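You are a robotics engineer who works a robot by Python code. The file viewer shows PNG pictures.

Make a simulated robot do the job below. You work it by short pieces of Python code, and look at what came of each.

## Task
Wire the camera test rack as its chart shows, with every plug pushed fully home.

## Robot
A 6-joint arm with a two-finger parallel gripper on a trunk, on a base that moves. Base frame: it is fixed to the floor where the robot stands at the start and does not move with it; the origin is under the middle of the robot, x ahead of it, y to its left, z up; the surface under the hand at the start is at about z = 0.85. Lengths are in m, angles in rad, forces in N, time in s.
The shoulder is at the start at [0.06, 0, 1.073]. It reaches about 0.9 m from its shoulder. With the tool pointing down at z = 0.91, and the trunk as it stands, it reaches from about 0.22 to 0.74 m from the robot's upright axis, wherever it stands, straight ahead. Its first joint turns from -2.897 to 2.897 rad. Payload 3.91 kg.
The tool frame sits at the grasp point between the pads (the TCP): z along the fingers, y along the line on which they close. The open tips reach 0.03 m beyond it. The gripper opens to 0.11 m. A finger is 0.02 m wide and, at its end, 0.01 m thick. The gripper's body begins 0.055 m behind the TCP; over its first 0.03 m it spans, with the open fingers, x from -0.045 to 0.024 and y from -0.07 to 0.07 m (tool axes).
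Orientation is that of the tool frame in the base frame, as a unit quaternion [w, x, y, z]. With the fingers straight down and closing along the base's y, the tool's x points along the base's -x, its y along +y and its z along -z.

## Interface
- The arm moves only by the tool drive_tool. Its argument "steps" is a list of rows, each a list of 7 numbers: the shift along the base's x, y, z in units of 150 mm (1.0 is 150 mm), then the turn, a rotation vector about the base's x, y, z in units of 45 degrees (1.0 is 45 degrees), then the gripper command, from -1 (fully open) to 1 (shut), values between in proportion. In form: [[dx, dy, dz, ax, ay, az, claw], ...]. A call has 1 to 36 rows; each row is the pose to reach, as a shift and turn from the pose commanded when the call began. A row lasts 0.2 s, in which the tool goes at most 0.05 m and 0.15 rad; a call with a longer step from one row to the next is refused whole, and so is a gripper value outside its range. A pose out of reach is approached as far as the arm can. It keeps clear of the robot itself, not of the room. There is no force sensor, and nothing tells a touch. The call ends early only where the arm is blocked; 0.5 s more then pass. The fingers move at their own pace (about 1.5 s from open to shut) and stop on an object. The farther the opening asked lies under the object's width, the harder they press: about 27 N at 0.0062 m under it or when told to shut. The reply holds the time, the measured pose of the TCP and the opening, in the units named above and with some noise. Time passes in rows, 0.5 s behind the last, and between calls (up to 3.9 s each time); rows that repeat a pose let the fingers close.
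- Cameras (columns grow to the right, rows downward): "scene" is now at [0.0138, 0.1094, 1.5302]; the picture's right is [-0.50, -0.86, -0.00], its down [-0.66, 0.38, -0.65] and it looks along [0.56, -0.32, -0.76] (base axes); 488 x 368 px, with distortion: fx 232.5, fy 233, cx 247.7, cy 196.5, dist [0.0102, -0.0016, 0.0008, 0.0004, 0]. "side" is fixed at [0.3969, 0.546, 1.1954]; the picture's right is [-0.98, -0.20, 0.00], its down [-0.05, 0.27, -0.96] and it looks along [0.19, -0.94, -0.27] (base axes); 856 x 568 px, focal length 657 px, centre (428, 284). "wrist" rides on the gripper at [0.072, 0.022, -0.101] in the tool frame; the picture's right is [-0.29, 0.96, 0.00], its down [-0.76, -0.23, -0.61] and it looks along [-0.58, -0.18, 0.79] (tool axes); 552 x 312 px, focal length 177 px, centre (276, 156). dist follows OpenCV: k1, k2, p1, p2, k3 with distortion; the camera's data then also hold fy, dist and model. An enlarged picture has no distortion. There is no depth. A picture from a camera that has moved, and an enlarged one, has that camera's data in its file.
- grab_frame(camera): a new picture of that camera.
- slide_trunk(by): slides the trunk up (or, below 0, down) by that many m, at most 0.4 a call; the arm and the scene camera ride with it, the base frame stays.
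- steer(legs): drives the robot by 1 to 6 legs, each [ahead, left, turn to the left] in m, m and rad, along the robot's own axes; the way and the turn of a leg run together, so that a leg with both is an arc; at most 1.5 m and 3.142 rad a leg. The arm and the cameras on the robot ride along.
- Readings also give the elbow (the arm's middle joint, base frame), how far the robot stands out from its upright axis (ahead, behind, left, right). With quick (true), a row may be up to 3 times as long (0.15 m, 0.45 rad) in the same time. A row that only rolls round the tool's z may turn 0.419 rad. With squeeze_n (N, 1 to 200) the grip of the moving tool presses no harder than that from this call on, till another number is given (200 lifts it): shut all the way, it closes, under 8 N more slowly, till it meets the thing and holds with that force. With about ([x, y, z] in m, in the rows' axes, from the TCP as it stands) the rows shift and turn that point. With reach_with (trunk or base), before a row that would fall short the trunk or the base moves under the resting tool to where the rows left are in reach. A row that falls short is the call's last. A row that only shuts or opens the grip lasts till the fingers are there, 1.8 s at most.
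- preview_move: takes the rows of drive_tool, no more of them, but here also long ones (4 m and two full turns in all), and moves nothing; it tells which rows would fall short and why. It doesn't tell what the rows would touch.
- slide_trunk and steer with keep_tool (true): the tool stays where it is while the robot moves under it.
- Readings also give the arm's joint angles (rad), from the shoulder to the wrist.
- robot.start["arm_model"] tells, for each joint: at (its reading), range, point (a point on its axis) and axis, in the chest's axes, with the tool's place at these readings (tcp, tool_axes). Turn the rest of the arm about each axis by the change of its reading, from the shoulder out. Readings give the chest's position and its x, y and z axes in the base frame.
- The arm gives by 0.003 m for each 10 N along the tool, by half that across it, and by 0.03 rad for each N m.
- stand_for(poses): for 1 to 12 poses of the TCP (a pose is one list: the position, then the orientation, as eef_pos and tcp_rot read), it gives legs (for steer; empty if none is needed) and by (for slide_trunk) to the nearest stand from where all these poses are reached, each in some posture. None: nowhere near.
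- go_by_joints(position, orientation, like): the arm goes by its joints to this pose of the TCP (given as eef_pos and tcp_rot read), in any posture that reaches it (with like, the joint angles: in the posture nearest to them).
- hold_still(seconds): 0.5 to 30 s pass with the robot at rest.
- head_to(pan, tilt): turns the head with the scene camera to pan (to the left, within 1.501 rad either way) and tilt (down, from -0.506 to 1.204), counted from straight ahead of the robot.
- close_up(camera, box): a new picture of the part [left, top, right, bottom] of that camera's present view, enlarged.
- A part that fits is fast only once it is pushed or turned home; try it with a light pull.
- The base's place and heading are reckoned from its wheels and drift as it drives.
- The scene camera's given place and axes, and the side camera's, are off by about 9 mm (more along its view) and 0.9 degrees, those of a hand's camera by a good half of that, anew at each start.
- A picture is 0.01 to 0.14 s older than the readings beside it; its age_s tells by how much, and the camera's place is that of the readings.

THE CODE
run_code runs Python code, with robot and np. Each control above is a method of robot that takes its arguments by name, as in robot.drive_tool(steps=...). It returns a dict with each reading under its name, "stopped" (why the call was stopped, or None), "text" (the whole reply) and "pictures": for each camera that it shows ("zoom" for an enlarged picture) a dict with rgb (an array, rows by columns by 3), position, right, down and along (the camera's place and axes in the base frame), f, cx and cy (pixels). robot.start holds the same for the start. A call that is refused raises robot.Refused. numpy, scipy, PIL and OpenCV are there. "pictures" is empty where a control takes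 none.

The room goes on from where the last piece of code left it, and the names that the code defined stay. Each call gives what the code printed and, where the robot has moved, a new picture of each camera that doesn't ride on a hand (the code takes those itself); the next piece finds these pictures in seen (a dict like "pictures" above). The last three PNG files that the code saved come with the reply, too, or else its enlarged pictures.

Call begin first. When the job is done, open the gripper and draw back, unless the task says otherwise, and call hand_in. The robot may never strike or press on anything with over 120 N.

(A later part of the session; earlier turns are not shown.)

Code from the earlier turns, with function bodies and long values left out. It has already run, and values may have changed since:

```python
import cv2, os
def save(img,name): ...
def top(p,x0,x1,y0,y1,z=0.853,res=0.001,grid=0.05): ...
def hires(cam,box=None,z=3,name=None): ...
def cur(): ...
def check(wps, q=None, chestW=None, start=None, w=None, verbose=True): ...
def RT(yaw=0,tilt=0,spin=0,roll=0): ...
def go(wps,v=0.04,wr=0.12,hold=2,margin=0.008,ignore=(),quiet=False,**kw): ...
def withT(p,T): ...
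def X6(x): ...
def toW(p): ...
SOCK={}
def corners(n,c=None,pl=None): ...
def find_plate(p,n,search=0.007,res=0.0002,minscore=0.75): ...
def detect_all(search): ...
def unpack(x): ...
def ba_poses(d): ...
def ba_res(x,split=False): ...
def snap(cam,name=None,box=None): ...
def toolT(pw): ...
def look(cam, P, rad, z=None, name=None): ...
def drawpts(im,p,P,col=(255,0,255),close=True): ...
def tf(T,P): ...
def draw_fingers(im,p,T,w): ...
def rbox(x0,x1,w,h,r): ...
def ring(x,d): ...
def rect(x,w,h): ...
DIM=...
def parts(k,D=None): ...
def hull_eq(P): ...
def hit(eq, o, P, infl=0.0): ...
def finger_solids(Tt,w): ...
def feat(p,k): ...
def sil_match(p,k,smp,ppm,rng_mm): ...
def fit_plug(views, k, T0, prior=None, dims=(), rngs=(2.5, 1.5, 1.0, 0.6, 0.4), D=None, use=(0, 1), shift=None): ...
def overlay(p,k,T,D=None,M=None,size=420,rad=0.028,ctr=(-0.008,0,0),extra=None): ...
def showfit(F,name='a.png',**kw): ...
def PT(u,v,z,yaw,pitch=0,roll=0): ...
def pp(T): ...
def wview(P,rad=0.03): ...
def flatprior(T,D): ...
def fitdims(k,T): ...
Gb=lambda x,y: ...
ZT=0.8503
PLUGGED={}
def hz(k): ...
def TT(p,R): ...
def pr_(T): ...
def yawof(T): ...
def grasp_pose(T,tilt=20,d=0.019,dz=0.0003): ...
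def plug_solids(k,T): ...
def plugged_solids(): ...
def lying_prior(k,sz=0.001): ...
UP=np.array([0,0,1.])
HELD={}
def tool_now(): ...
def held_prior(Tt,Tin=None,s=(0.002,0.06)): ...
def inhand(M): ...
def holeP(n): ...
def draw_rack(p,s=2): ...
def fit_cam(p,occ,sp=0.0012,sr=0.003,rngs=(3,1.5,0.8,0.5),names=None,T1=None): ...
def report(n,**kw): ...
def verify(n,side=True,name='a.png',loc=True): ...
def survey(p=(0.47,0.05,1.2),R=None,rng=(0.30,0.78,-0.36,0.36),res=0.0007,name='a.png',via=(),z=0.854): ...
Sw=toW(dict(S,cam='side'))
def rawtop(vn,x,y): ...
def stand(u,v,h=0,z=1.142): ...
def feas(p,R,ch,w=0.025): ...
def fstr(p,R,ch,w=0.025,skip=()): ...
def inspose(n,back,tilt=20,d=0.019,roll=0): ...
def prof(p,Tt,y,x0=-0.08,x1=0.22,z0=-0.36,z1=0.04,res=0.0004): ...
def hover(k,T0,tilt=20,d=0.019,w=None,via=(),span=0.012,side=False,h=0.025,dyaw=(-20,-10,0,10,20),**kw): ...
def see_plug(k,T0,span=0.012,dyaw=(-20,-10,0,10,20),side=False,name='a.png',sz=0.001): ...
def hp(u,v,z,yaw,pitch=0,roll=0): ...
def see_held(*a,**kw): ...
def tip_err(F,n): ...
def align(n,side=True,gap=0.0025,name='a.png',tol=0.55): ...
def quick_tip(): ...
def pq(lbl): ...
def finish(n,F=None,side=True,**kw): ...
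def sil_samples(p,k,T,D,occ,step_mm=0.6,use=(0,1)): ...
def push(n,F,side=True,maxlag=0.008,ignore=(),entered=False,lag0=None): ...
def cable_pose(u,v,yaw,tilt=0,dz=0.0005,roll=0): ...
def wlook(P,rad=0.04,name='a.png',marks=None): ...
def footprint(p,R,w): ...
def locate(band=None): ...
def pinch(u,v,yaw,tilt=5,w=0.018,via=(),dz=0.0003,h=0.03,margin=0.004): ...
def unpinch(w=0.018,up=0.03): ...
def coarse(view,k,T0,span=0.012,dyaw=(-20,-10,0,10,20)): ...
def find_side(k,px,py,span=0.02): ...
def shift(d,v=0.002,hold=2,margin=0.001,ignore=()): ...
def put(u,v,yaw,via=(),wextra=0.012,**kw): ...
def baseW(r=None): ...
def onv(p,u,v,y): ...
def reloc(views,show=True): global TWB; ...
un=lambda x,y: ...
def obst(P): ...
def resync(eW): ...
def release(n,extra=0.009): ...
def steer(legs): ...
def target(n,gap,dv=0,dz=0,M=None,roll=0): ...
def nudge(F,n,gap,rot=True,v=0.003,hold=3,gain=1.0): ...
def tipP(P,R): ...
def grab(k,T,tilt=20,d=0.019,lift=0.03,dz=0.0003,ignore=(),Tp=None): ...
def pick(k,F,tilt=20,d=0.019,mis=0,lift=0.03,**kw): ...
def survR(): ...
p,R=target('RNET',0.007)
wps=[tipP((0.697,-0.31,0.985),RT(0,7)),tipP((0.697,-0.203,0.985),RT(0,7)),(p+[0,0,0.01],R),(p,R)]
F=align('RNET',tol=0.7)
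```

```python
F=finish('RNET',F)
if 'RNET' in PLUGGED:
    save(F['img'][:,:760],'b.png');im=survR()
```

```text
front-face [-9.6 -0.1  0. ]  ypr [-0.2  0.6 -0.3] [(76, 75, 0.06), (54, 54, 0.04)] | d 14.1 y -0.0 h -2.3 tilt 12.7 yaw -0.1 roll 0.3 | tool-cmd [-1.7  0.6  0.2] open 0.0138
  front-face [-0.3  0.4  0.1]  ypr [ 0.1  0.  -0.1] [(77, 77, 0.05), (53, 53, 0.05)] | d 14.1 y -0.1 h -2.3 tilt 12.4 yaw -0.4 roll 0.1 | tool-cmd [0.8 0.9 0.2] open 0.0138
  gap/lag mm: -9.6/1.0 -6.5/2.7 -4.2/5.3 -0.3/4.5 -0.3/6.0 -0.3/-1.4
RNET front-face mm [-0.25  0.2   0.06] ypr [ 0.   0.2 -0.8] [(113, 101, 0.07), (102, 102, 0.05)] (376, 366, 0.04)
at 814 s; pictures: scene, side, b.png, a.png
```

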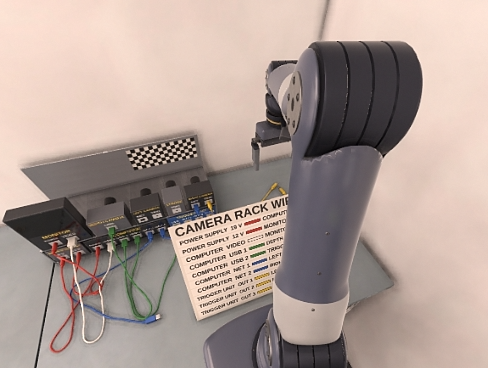

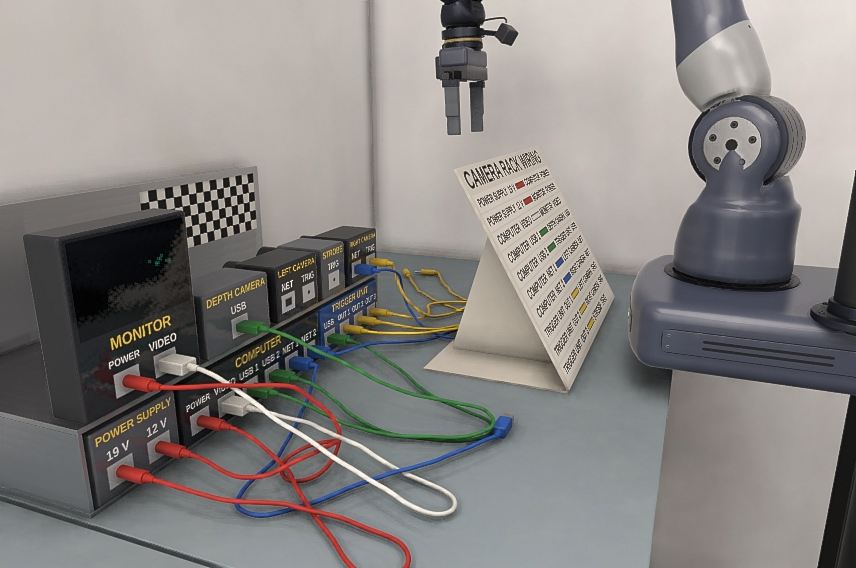

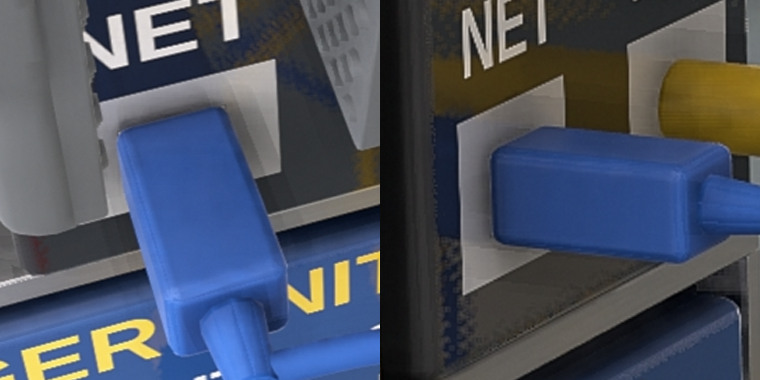

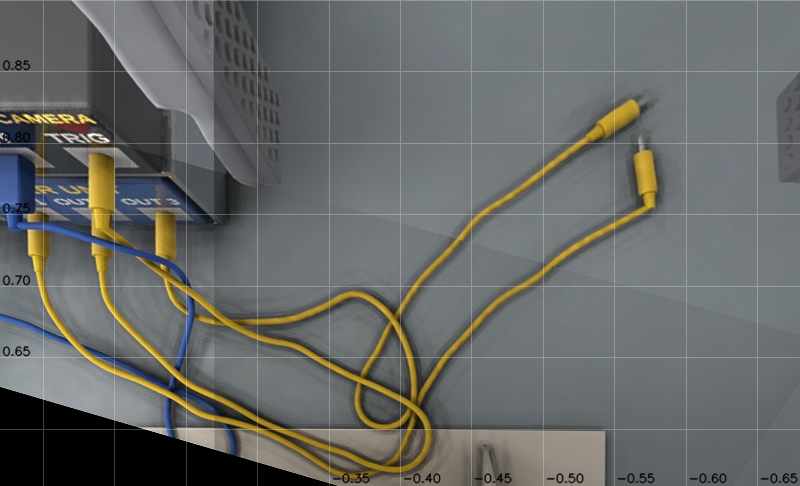

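```python
print(cur())
print(PLUGGED)
```

```text
(array([ 0.66, -0.45,  1.17]), Rotation.from_matrix(array([[-0.9986,  0.    , -0.0523],
                            [ 0.    ,  1.    ,  0.    ],
                            [ 0.0523,  0.    , -0.9986]])))
{'19V': True, 'CPOW': True, 'CVID': True, 'NET1': True, '12V': True, 'MVID': True, 'MPOW': True, 'USB1': True, 'USB2': True, 'DUSB': True, 'TUSB': True, 'OUT3': True, 'NET2': True, 'OUT2': True, 'OUT1': True, 'RTRIG': True, 'RNET': True}
at 814 s; pictures: none, as the robot has not moved
```

```python
S=survey((0.66,-0.45,1.17),RT(0,-3),rng=(0.56,0.90,-0.68,-0.12),res=0.0007)
```

```text
at 815 s; pictures: scene, side, a.png
```

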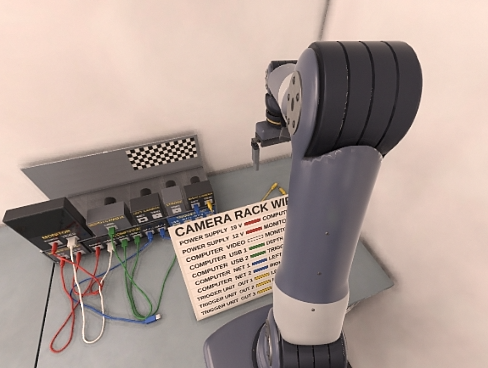

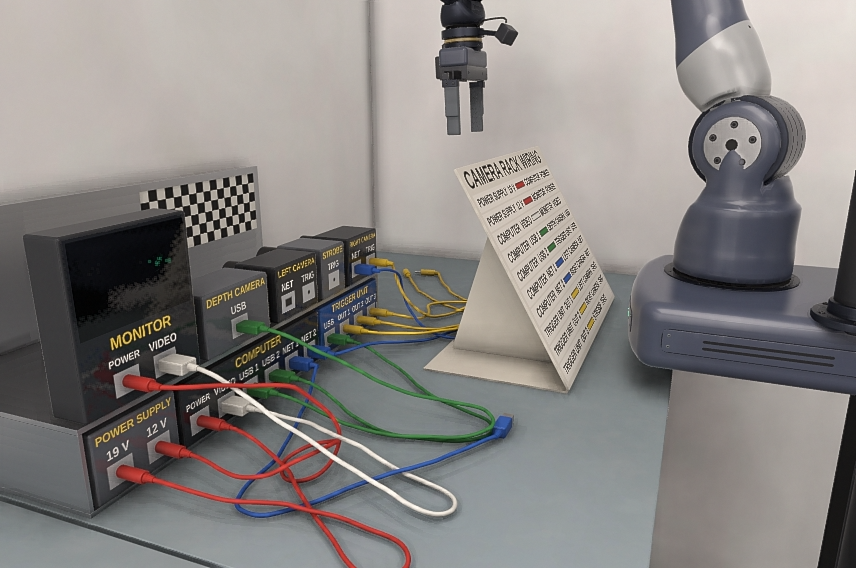

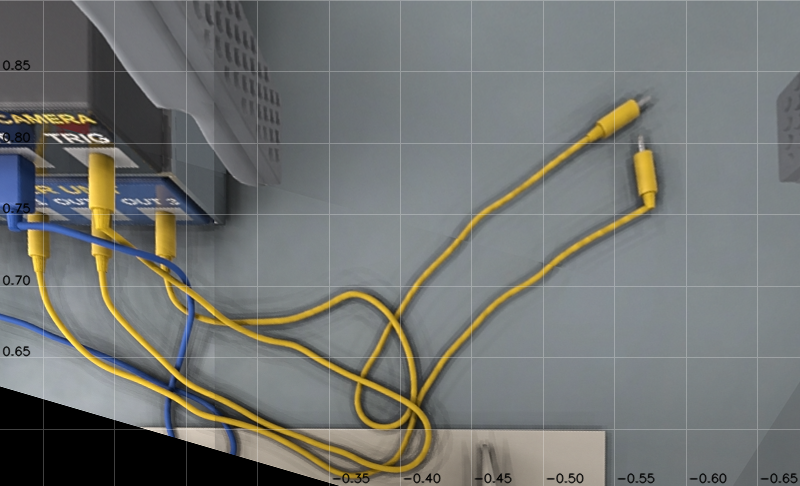

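```python
v=look('wrist',np.array([0.62,-0.39,0.856]),0.07)
save(top(v,0.56,0.70,-0.46,-0.32,z=0.856,res=0.0002),'a.png')
```

```text
at 815 s; pictures: a.png
```

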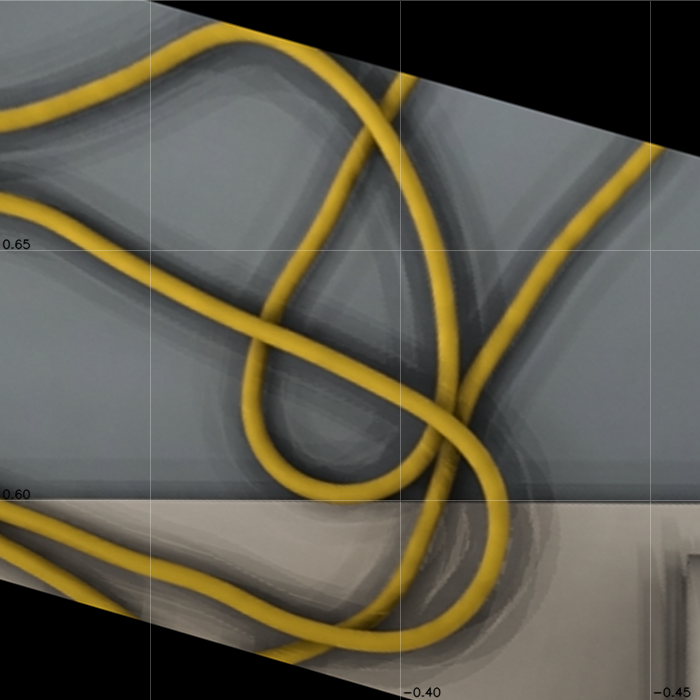

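```python
print({n:np.round(SOCK[n]['c'],4).tolist() for n in ['RTRIG','RNET','STROBE','LTRIG','LNET']},DIM['trig'])
F=hover('trig',PT(0.792,-0.571,ZT+hz('trig'),7),tilt=15,d=0.018,w=0.025,span=0.008,dyaw=(-5,0,5),via=[((0.74,-0.55,1.08),RT(4,10),0.03)])
```

```text
{'RTRIG': [0.7405, -0.2491, 0.956], 'RNET': [0.7405, -0.203, 0.956], 'STROBE': [0.7405, -0.1381, 0.956], 'LTRIG': [0.7405, -0.0733, 0.956], 'LNET': [0.7405, -0.0272, 0.956]} {'L': 0.0285, 'W': 0.0121, 'l': 0.0136, 'w': 0.0035, 'b': 0.0018, 'i': 0.0009}
plug trig pos [ 0.7884 -0.5682  0.8584] yaw/pitch/roll [8.2 3.2 0. ] [(114, 112, 0.07)] dz 2.8
at 818 s; pictures: scene, side, a.png
```

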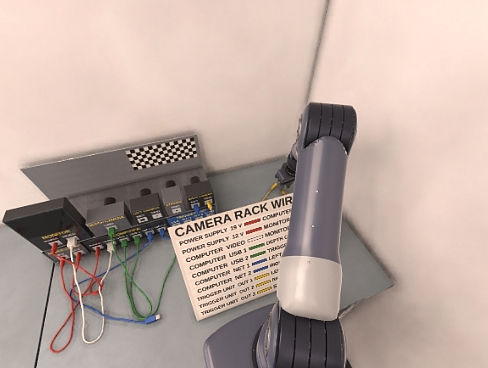

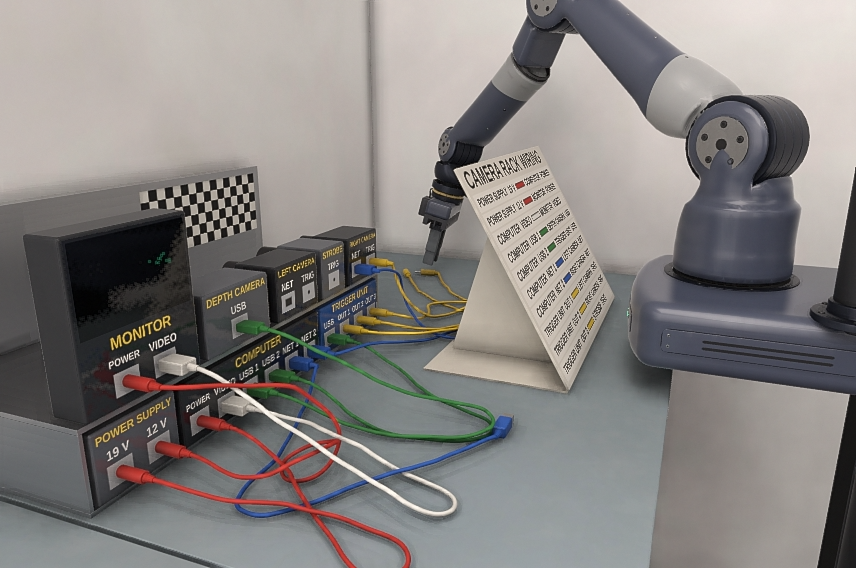

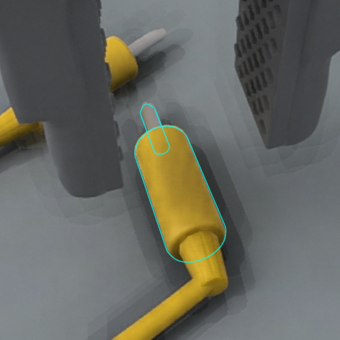

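```python
pick(k:='trig',F,tilt=15,d=0.018,lift=0.015)
TC=put(0.745,-0.585,0)
F=see_plug('trig',TC,span=0.008)
```

```text
before closing: d 20.7 tip z 3.3 [(110, 110, 0.03)]
before closing: d 19.2 tip z 2.8 [(110, 110, 0.04)]
opening 0.0105
plug trig pos [ 0.7412 -0.5869  0.8573] yaw/pitch/roll [-0.2  3.7  0. ] [(116, 116, 0.07)] dz 1.8
at 829 s; pictures: scene, side, a.png
```

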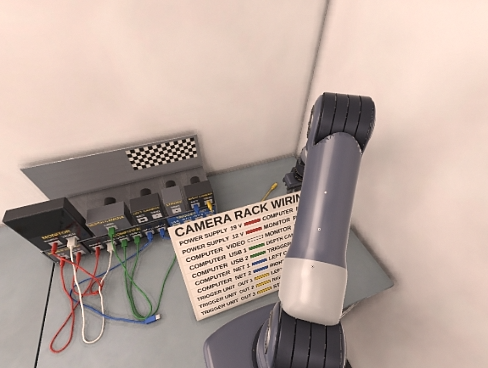

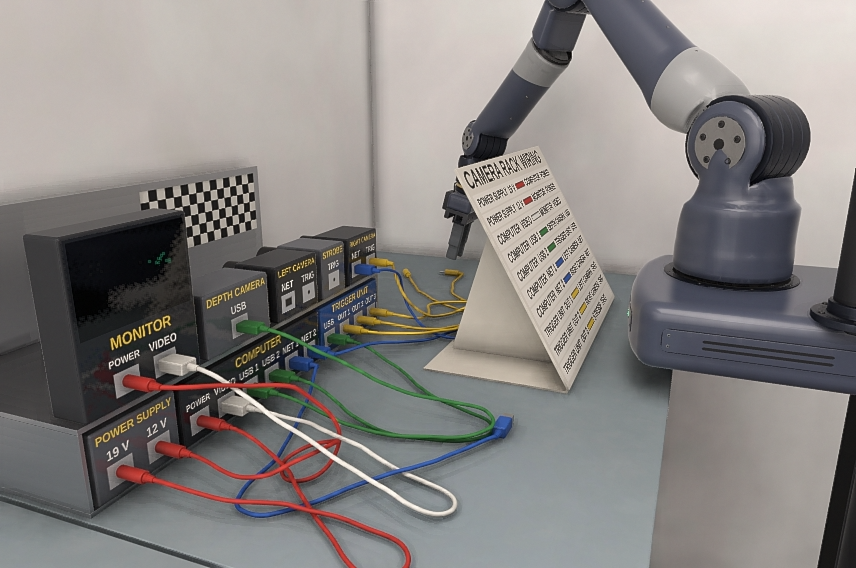

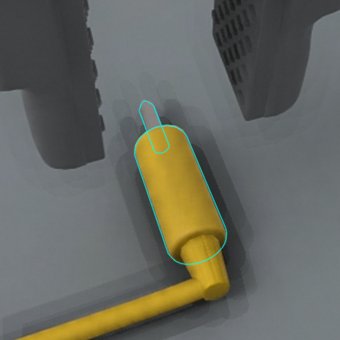

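```python
pc,Rc=cur()
F=hover('trig',PT(0.824,-0.563,ZT+hz('trig'),-52),tilt=15,d=0.018,w=0.025,span=0.008,dyaw=(-10,-5,0,5,10),via=[(pc+0.02*UP,Rc)])
```

```text
plug trig pos [ 0.8223 -0.5622  0.8566] yaw/pitch/roll [-56.4   1.8   0. ] [(115, 115, 0.04)] dz 0.7
at 832 s; pictures: scene, side, a.png
```

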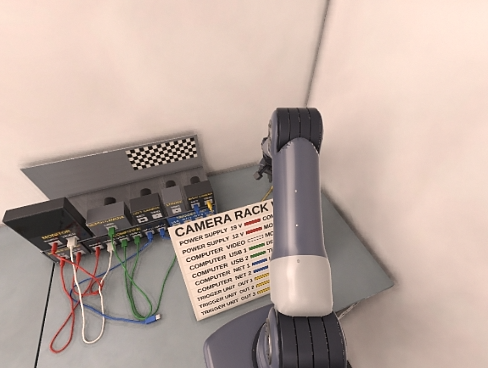

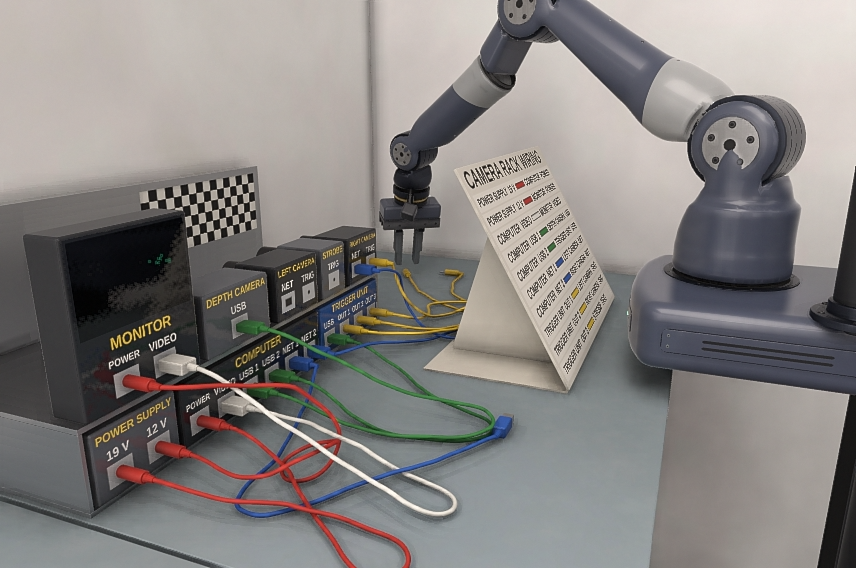

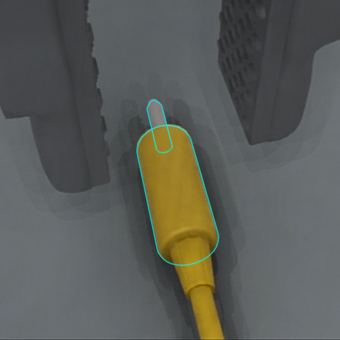

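```python
pick('trig',F,tilt=15,d=0.018)
go([hp(0.79,-0.50,0.93,-30),hp(0.755,-0.42,0.96,-10),hp(0.725,-0.34,0.975,0),hp(0.72,-0.32,0.975,0)],v=0.015,wr=0.06,hold=3)
F=see_held(name=None);HELD['M']=F['M']
save(np.hstack([cv2.resize(snap('wrist')['rgb'],None,fx=1.5,fy=1.5)]),'a.png')
v=look('side',np.array([0.68,-0.30,0.92]),0.12);save(v['rgb'],'b.png')
```

```text
before closing: d 19.6 tip z 2.9 [(109, 109, 0.05)]
before closing: d 17.6 tip z 2.3 [(111, 111, 0.06)]
opening 0.0105
t 842.7 W [ 0.6942 -0.3197  1.0008] err mm [-0.2  0.3 -0.3] mrad [-1. -1. -3.] open 0.0105 chest 1.143
Traceback (most recent call last):
  File "code118", line 3, in <module>
    F=see_held(name=None);HELD['M']=F['M']
  File "code45", line 6, in see_held
    return _see_held(*a,**kw)
  File "code28", line 35, in see_held
    if side: v.append((look('side',tf(T,[-0.004,0,0]),0.02),occ))
                       ~~~~^^^^^^^^^^^^^^^^^^^^^^^^^^^^^^^^
  File "code19", line 19, in look
    if cam=='side': p0=toW(dict(S,cam='side'))
                           ~~~~^^^^^^^^^^^^^^
ValueError: dictionary update sequence element #0 has length 800; 2 is required
at 843 s; pictures: scene, side, 2108_zoom.png, 2109_zoom.png, 2110_zoom.png
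```

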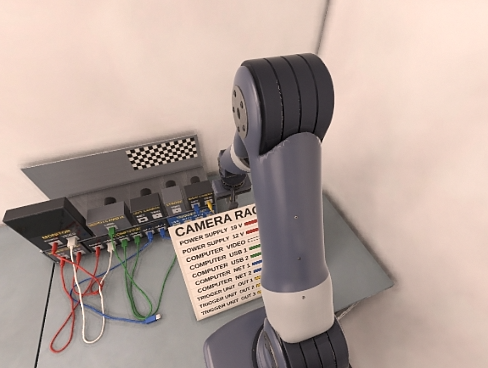

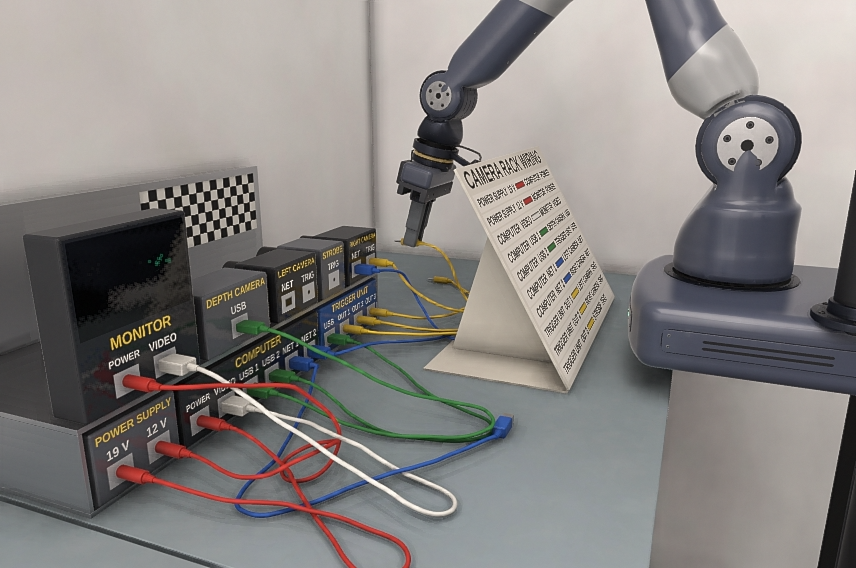

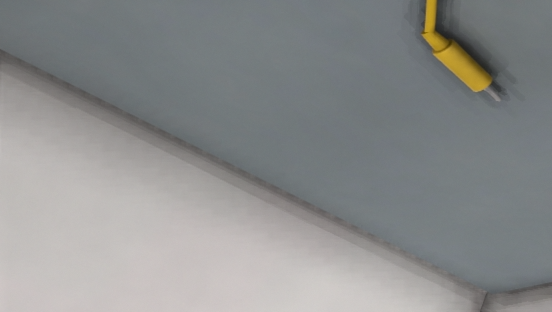

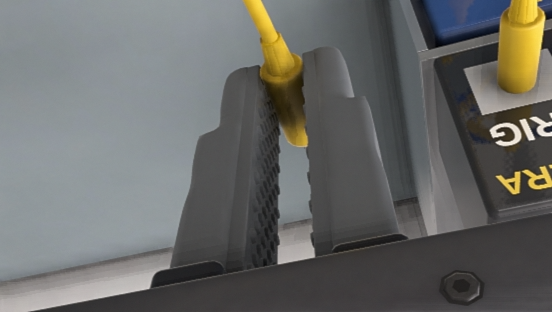

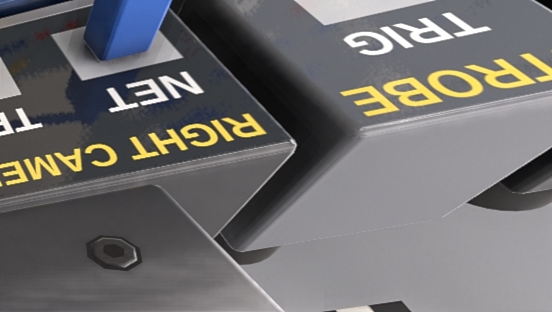

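```python
S=dict(robot.start['pictures']['side']);print({k_:v_ for k_,v_ in S.items() if k_!='rgb'})
print({k_:v_ for k_,v_ in Sw.items() if k_!='rgb'})
print({k_:v_ for k_,v_ in toW(dict(S,cam='side')).items() if k_!='rgb'})
F=see_held(name=None);HELD['M']=F['M']
save(cv2.resize(snap('wrist')['rgb'],None,fx=1.5,fy=1.5)[::-1,::-1],'a.png')
v_=look('side',np.array([0.68,-0.30,0.92]),0.12);save(v_['rgb'],'b.png')
```

```text
{'position': array([0.3969, 0.546 , 1.1954]), 'right': array([-0.9805, -0.1966,  0.    ]), 'down': array([-0.054 ,  0.2693, -0.9615]), 'along': array([ 0.189 , -0.9428, -0.2747]), 'f': 657.4, 'cx': 428.0, 'cy': 284.0, 'age_s': 0.066}
{'position': array([0.2918, 0.6214, 1.1971]), 'right': array([-0.9264, -0.3765, -0.0016]), 'down': array([-0.1013,  0.2534, -0.962 ]), 'along': array([ 0.3626, -0.8911, -0.2729]), 'f': 657.4, 'cx': 428.0, 'cy': 284.0, 'age_s': 0.066, 'cam': 'side', 'inW': True}
{'position': array([0.2918, 0.6214, 1.1971]), 'right': array([-0.9264, -0.3765, -0.0016]), 'down': array([-0.1013,  0.2534, -0.962 ]), 'along': array([ 0.3626, -0.8911, -0.2729]), 'f': 657.4, 'cx': 428.0, 'cy': 284.0, 'age_s': 0.066, 'cam': 'side', 'inW': True}
held pos [ 0.7191 -0.3186  0.9754] yaw/pitch/roll [-0.1 -0.3 -0. ] [(21, 21, 0.03), (37, 36, 0.05)] cam (250, 236, 0.03) | d 17.3 y -0.1 h -3.6 tilt 14.8 yaw 0.0 roll 0.0 | tool-cmd [-0.4  1.4 -0.4] rep-cmd [ 0.3 -1.3  0.1]
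at 843 s; pictures: a.png, b.png
```

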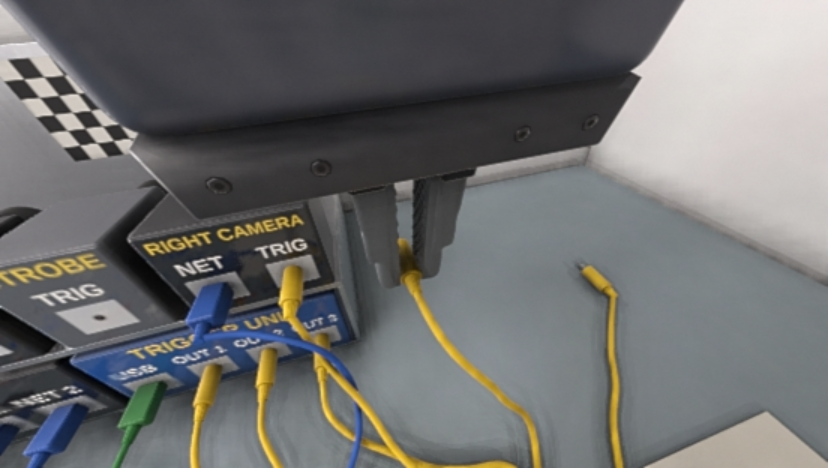

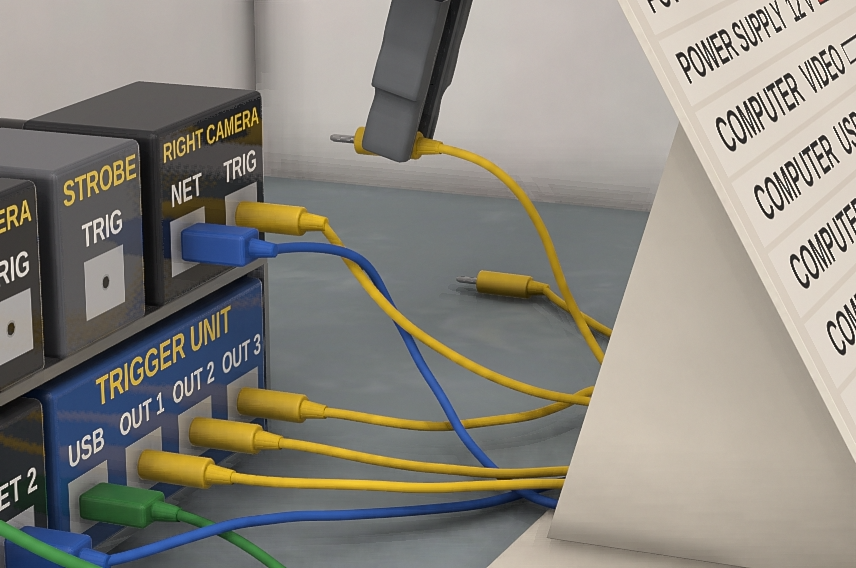

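```python
n='STROBE';p,R=target(n,0.007)
wps=[tipP((0.697,-0.31,0.985),RT(0,7)),tipP((0.697,-0.20,0.985),RT(0,7))]
go(wps,v=0.01,wr=0.04,hold=3,margin=0.005)
v_=look('side',np.array([0.68,-0.25,0.92]),0.12);save(v_['rgb'],'b.png')
save(cv2.resize(snap('wrist')['rgb'],None,fx=1.5,fy=1.5)[::-1,::-1],'a.png')
print(check([tipP((0.697,SOCK[n]['c'][1],0.985),RT(0,7)),(p+[0,0,0.01],R),(p,R)]))
```

```text
t 846.4 W [ 0.6926 -0.1998  1.0142] err mm [-0.8  0.2 -0.6] mrad [-3. -6. -1.] open 0.0106 chest 1.143
  check: ikerr 0.0000 dq 0.12 lim 1.03 {'cam-chart': 13, 'fing-rack': 28, 'hand-rack': 49} q [-0.4   0.72  1.62 -0.18  0.57  0.53]
{'worst': {'arm-chart': 0.0571826090584295, 'arm-rack': 0.07861739132428971, 'arm-wall': 0.2576711829223865, 'arm-table': 0.20438903167794745, 'hand-chart': 0.08287173344917154, 'hand-rack': 0.04885288225672868, 'hand-wall': 0.24356376924501533, 'hand-table': 0.1770321633754911, 'cam-chart': 0.012823965485974798, 'cam-rack': 0.13211413550380968, 'cam-wall': 0.3254475664648301, 'cam-table': 0.1994029168640653, 'fing-chart': 0.12261180082519145, 'fing-rack': 0.02792677259684906, 'fing-wall': 0.26272677259684907, 'fing-table': 0.09962418892463654}, 'e': np.float64(5.648567935670192e-06), 'q': array([-0.3953,  0.7201,  1.6243, -0.1788,  0.565 ,  0.5285]), 'dq': np.float64(0.11531794301695086), 'lim': np.float64(1.0286463339133973)}
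at 846 s; pictures: scene, side, b.png, a.png
```

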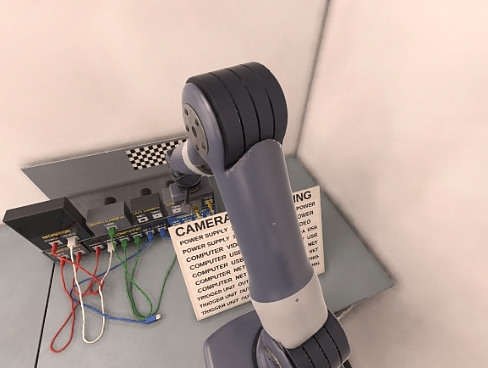

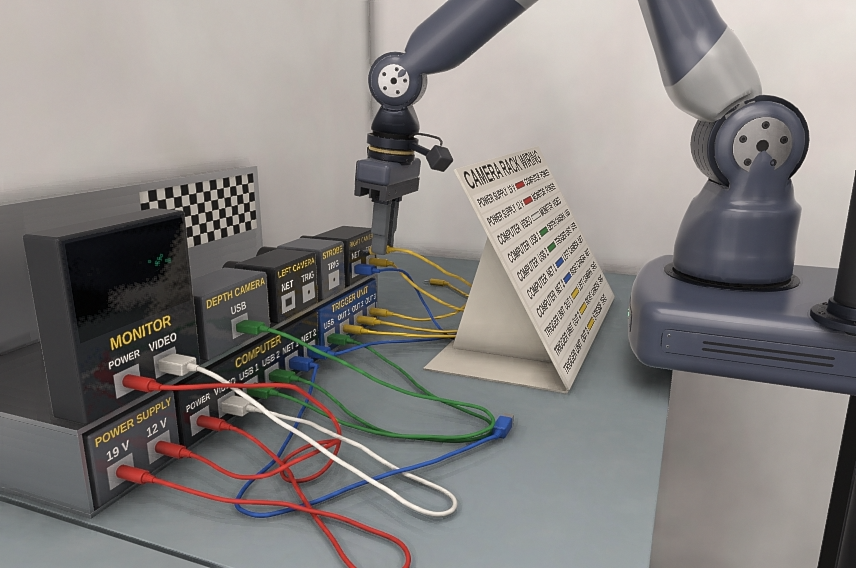

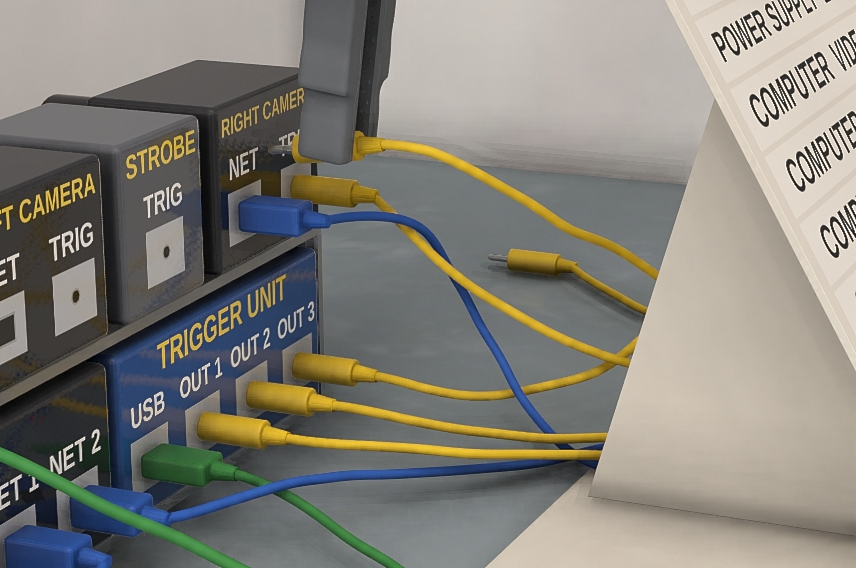

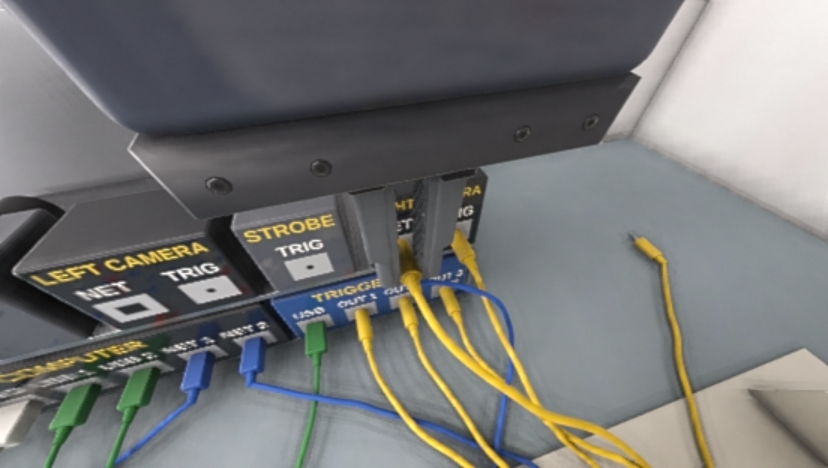

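```python
go([tipP((0.697,SOCK[n]['c'][1],0.985),RT(0,7)),(p+[0,0,0.01],R),(p,R)],v=0.01,wr=0.04,hold=4,margin=0.005)
F=align(n,tol=0.6,gap=0.002)
v_=look('side',np.array([0.68,-0.20,0.92]),0.12);save(v_['rgb'],'b.png')
```

```text
t 849.7 W [ 0.6942 -0.1381  0.9814] err mm [-0.8  0.2 -0.1] mrad [ 3. -3. -2.] open 0.0106 chest 1.143
held pos [ 0.7183 -0.1373  0.9565] yaw/pitch/roll [ 0.1 -1.   0.1] [(21, 21, 0.02), (22, 20, 0.05)] cam (394, 392, 0.03) | d 17.3 y -0.2 h -3.5 tilt 13.7 yaw -0.1 roll 0.0 | tool-cmd [-1.5  0.7  0.3] rep-cmd [-0.8  0.2 -0. ]
  tip err [-0.95 -0.42 -0.73] [-0.4  1.2 -0.1] [(18, 18, 0.04), (29, 28, 0.02)]
  tip err [-2.52  0.62  0.48] [ 0.3  0.2 -0.1] [(20, 20, 0.02), (37, 34, 0.05)]
  tip err [-2.1   0.44  0.75] [ 0.3  0.1 -0.1] [(19, 19, 0.02), (37, 33, 0.05)]
at 853 s; pictures: scene, side, a.png, b.png
```

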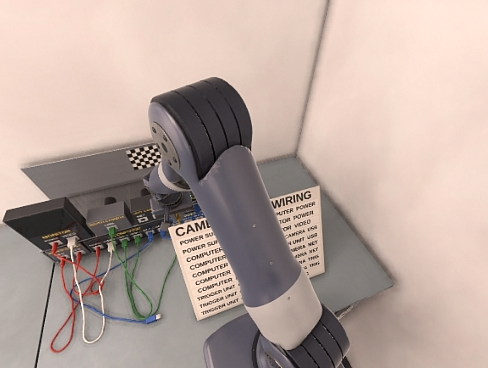

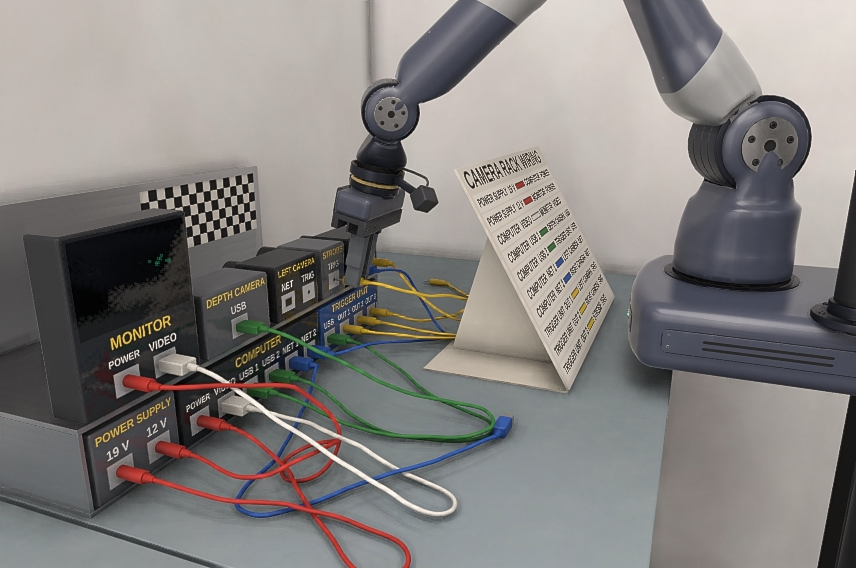

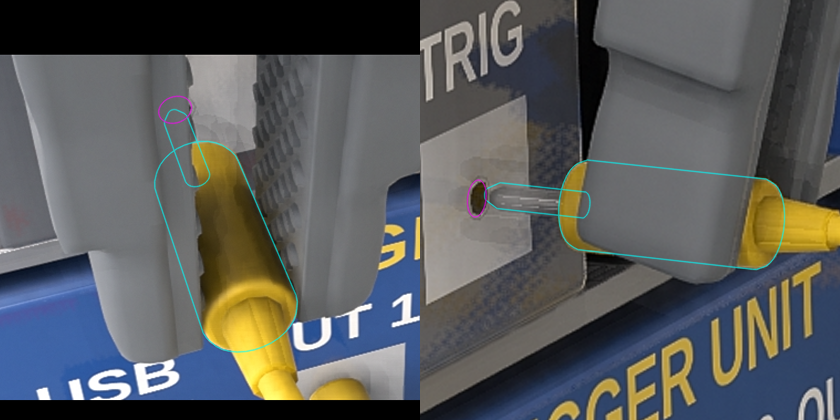

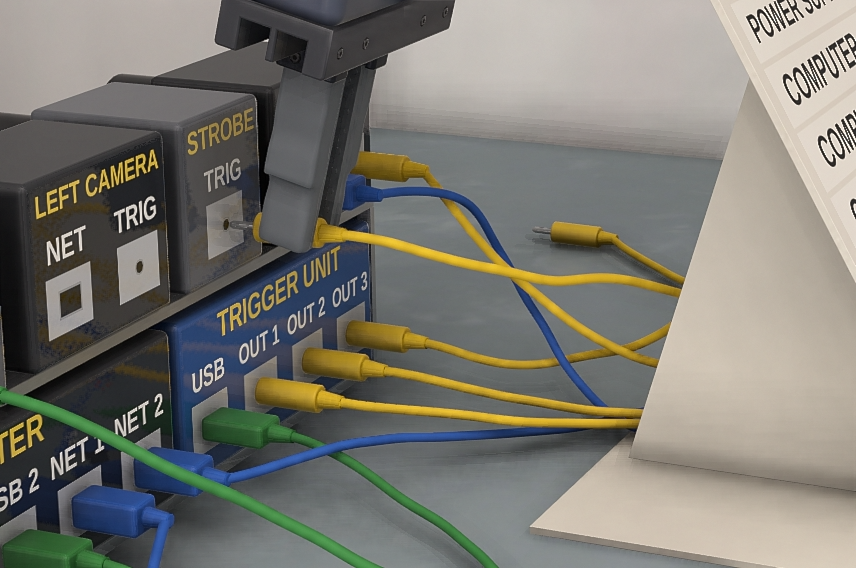

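```python
F=finish(n,F)
if not HELD: survR()
```

```text
front-face [-9.8  0.4  0.6]  ypr [ 0.6 -0.  -0. ] [(17, 17, 0.04), (36, 34, 0.04)] | d 17.4 y 0.0 h -2.9 tilt 13.5 yaw -0.4 roll -0.0 | tool-cmd [-1.8  1.3  1.4] open 0.0106
  front-face [0.2 0.5 0.5]  ypr [0.6 0.5 0. ] [(18, 18, 0.04), (31, 31, 0.04)] | d 17.3 y -0.2 h -3.4 tilt 14.5 yaw -0.4 roll -0.0 | tool-cmd [0.1 1.2 1. ] open 0.0106
  gap/lag mm: -9.8/0.5 -5.6/1.4 -3.9/3.9 0.1/3.1 0.1/4.6 0.2/-1.4
STROBE front-face mm [0.2  0.25 0.3 ] ypr [0.3 1.  0. ] [(66, 66, 0.03), (94, 81, 0.09)] (449, 442, 0.04)
at 868 s; pictures: scene, side, a.png
```

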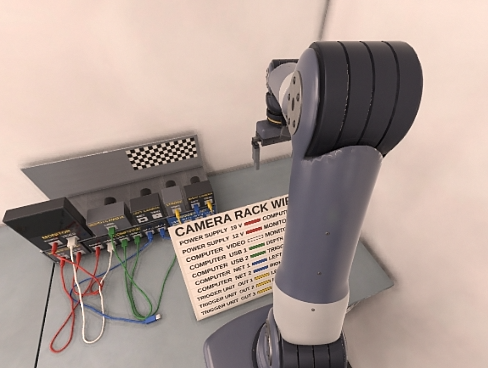

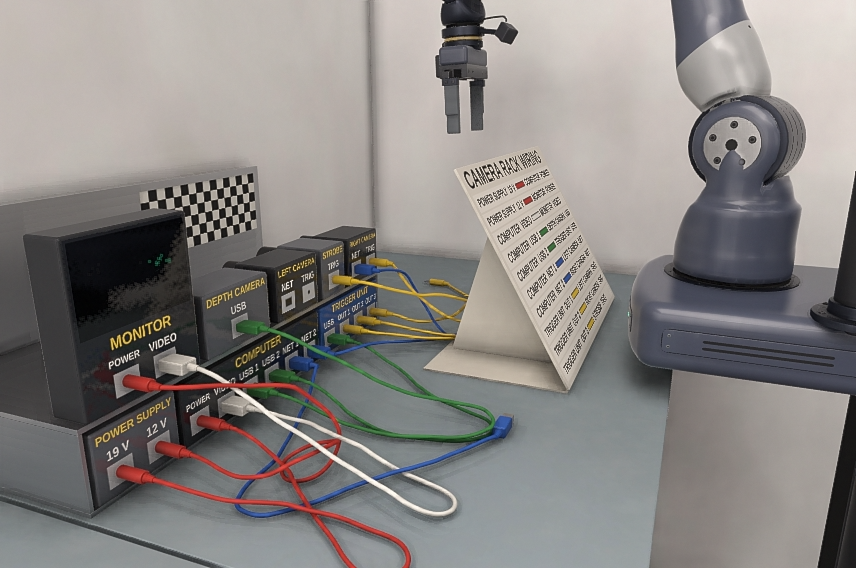

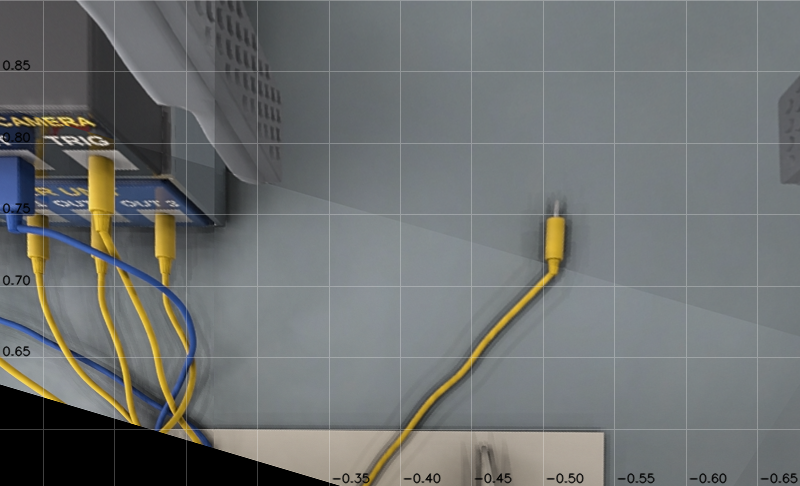

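```python
go([((0.70,-0.38,1.14),RT(0,-22))],hold=3)
pw=toW(hires('wrist',[0,0,552,208],3))
save(top(pw,0.44,0.80,-0.60,-0.05,z=0.855,res=0.0006),'a.png')
```

```text
t 869.1 W [ 0.7008 -0.3826  1.1394] err mm [ 0.8 -2.6 -0.6] mrad [ 2. -1. -0.] open 0.11 chest 1.142
at 869 s; pictures: scene, side, a.png
```

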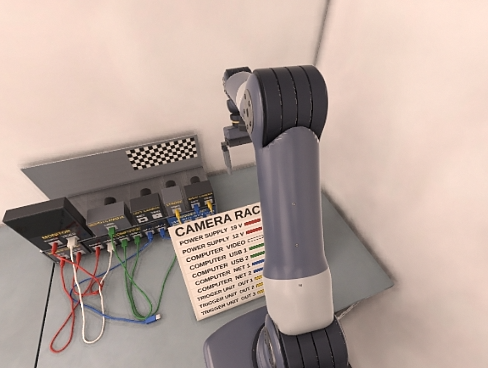

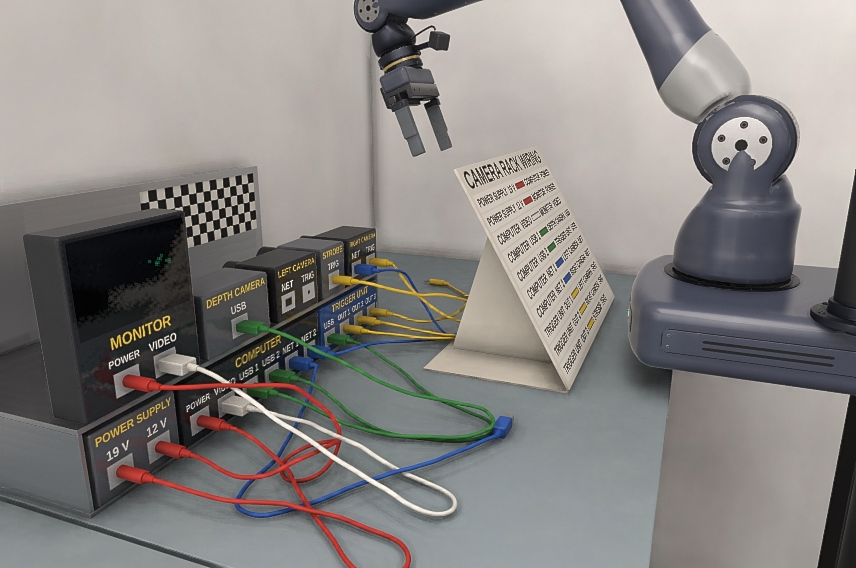

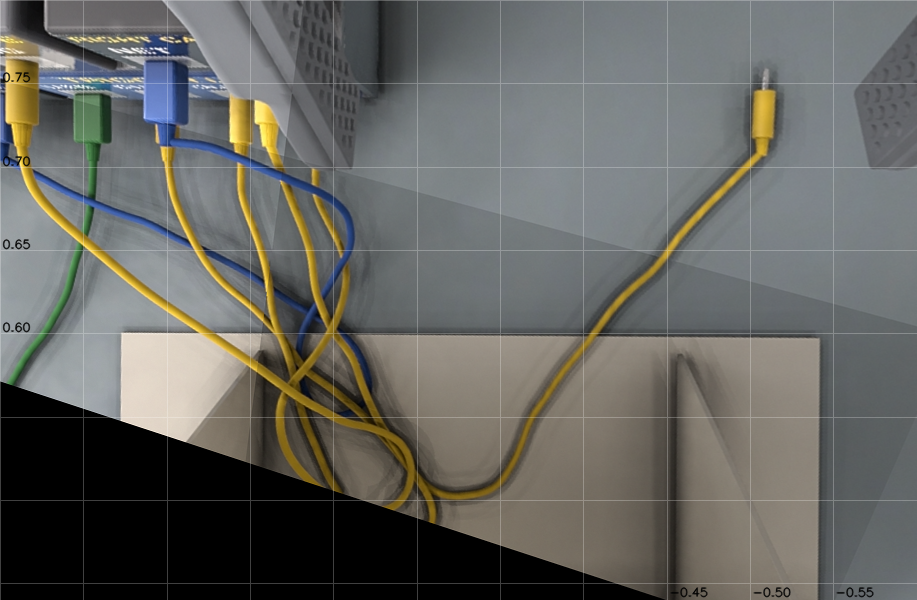

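```python
F=hover('trig',PT(0.744,-0.508,ZT+hz('trig'),-2),tilt=15,d=0.018,w=0.025,span=0.008,dyaw=(-5,0,5),via=[((0.74,-0.48,1.08),RT(0,10),0.03)])
```

```text
plug trig pos [ 0.7446 -0.5081  0.8575] yaw/pitch/roll [-3.1  3.5 -0. ] [(113, 113, 0.06)] dz 2.0
at 872 s; pictures: scene, side, a.png
```

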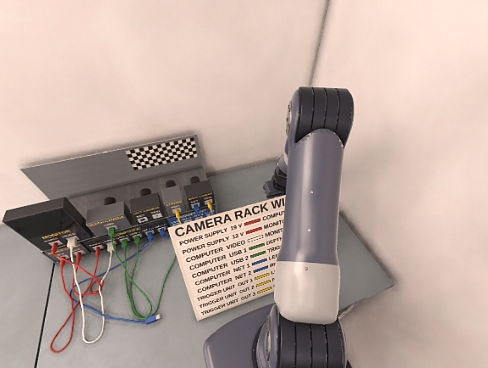

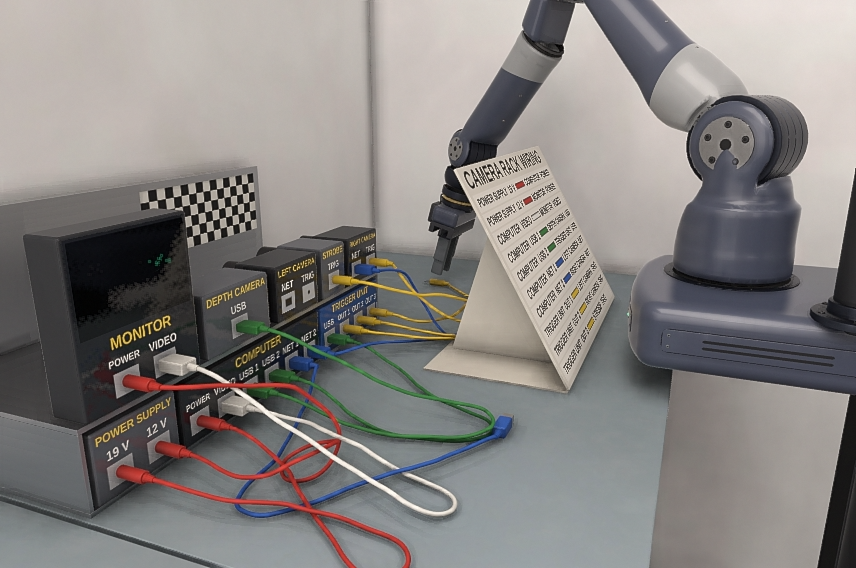

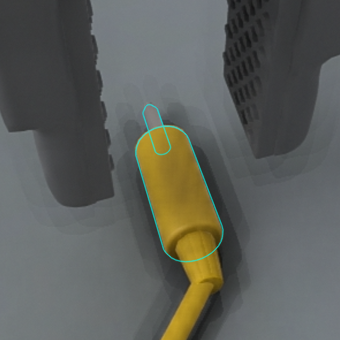

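```python
pick('trig',F,tilt=15,d=0.018)
go([hp(0.74,-0.46,0.93,0),hp(0.73,-0.40,0.96,0),hp(0.725,-0.34,0.975,0),hp(0.72,-0.32,0.975,0)],v=0.015,wr=0.06,hold=3)
F=see_held(name=None);HELD['M']=F['M']
n='LTRIG';p,R=target(n,0.007)
go([tipP((0.697,-0.31,0.985),RT(0,7)),tipP((0.697,-0.17,0.985),RT(0,7))],v=0.01,wr=0.04,hold=3,margin=0.005)
v_=look('side',np.array([0.66,-0.22,0.92]),0.12);save(v_['rgb'],'b.png')
save(cv2.resize(snap('wrist')['rgb'],None,fx=1.5,fy=1.5)[::-1,::-1],'a.png')
```

```text
before closing: d 20.5 tip z 2.5 [(111, 111, 0.05)]
before closing: d 18.9 tip z 3.3 [(111, 111, 0.06)]
opening 0.0106
t 882.2 W [ 0.694  -0.3177  1.0038] err mm [0.4 2.2 1.4] mrad [ 2.  1. -5.] open 0.0106 chest 1.142
held pos [ 0.719  -0.3189  0.9769] yaw/pitch/roll [-0.9  1.   0.2] [(22, 22, 0.03), (45, 42, 0.05)] cam (244, 221, 0.03) | d 18.5 y -0.1 h -2.4 tilt 15.1 yaw -0.3 roll 0.0 | tool-cmd [-0.4  1.3  1.5] rep-cmd [-0.2  0.2  1.1]
t 886.5 W [ 0.6933 -0.1692  1.0165] err mm [-0.   0.8  1.7] mrad [-2.  2. -1.] open 0.0106 chest 1.143
at 887 s; pictures: scene, side, b.png, a.png
```

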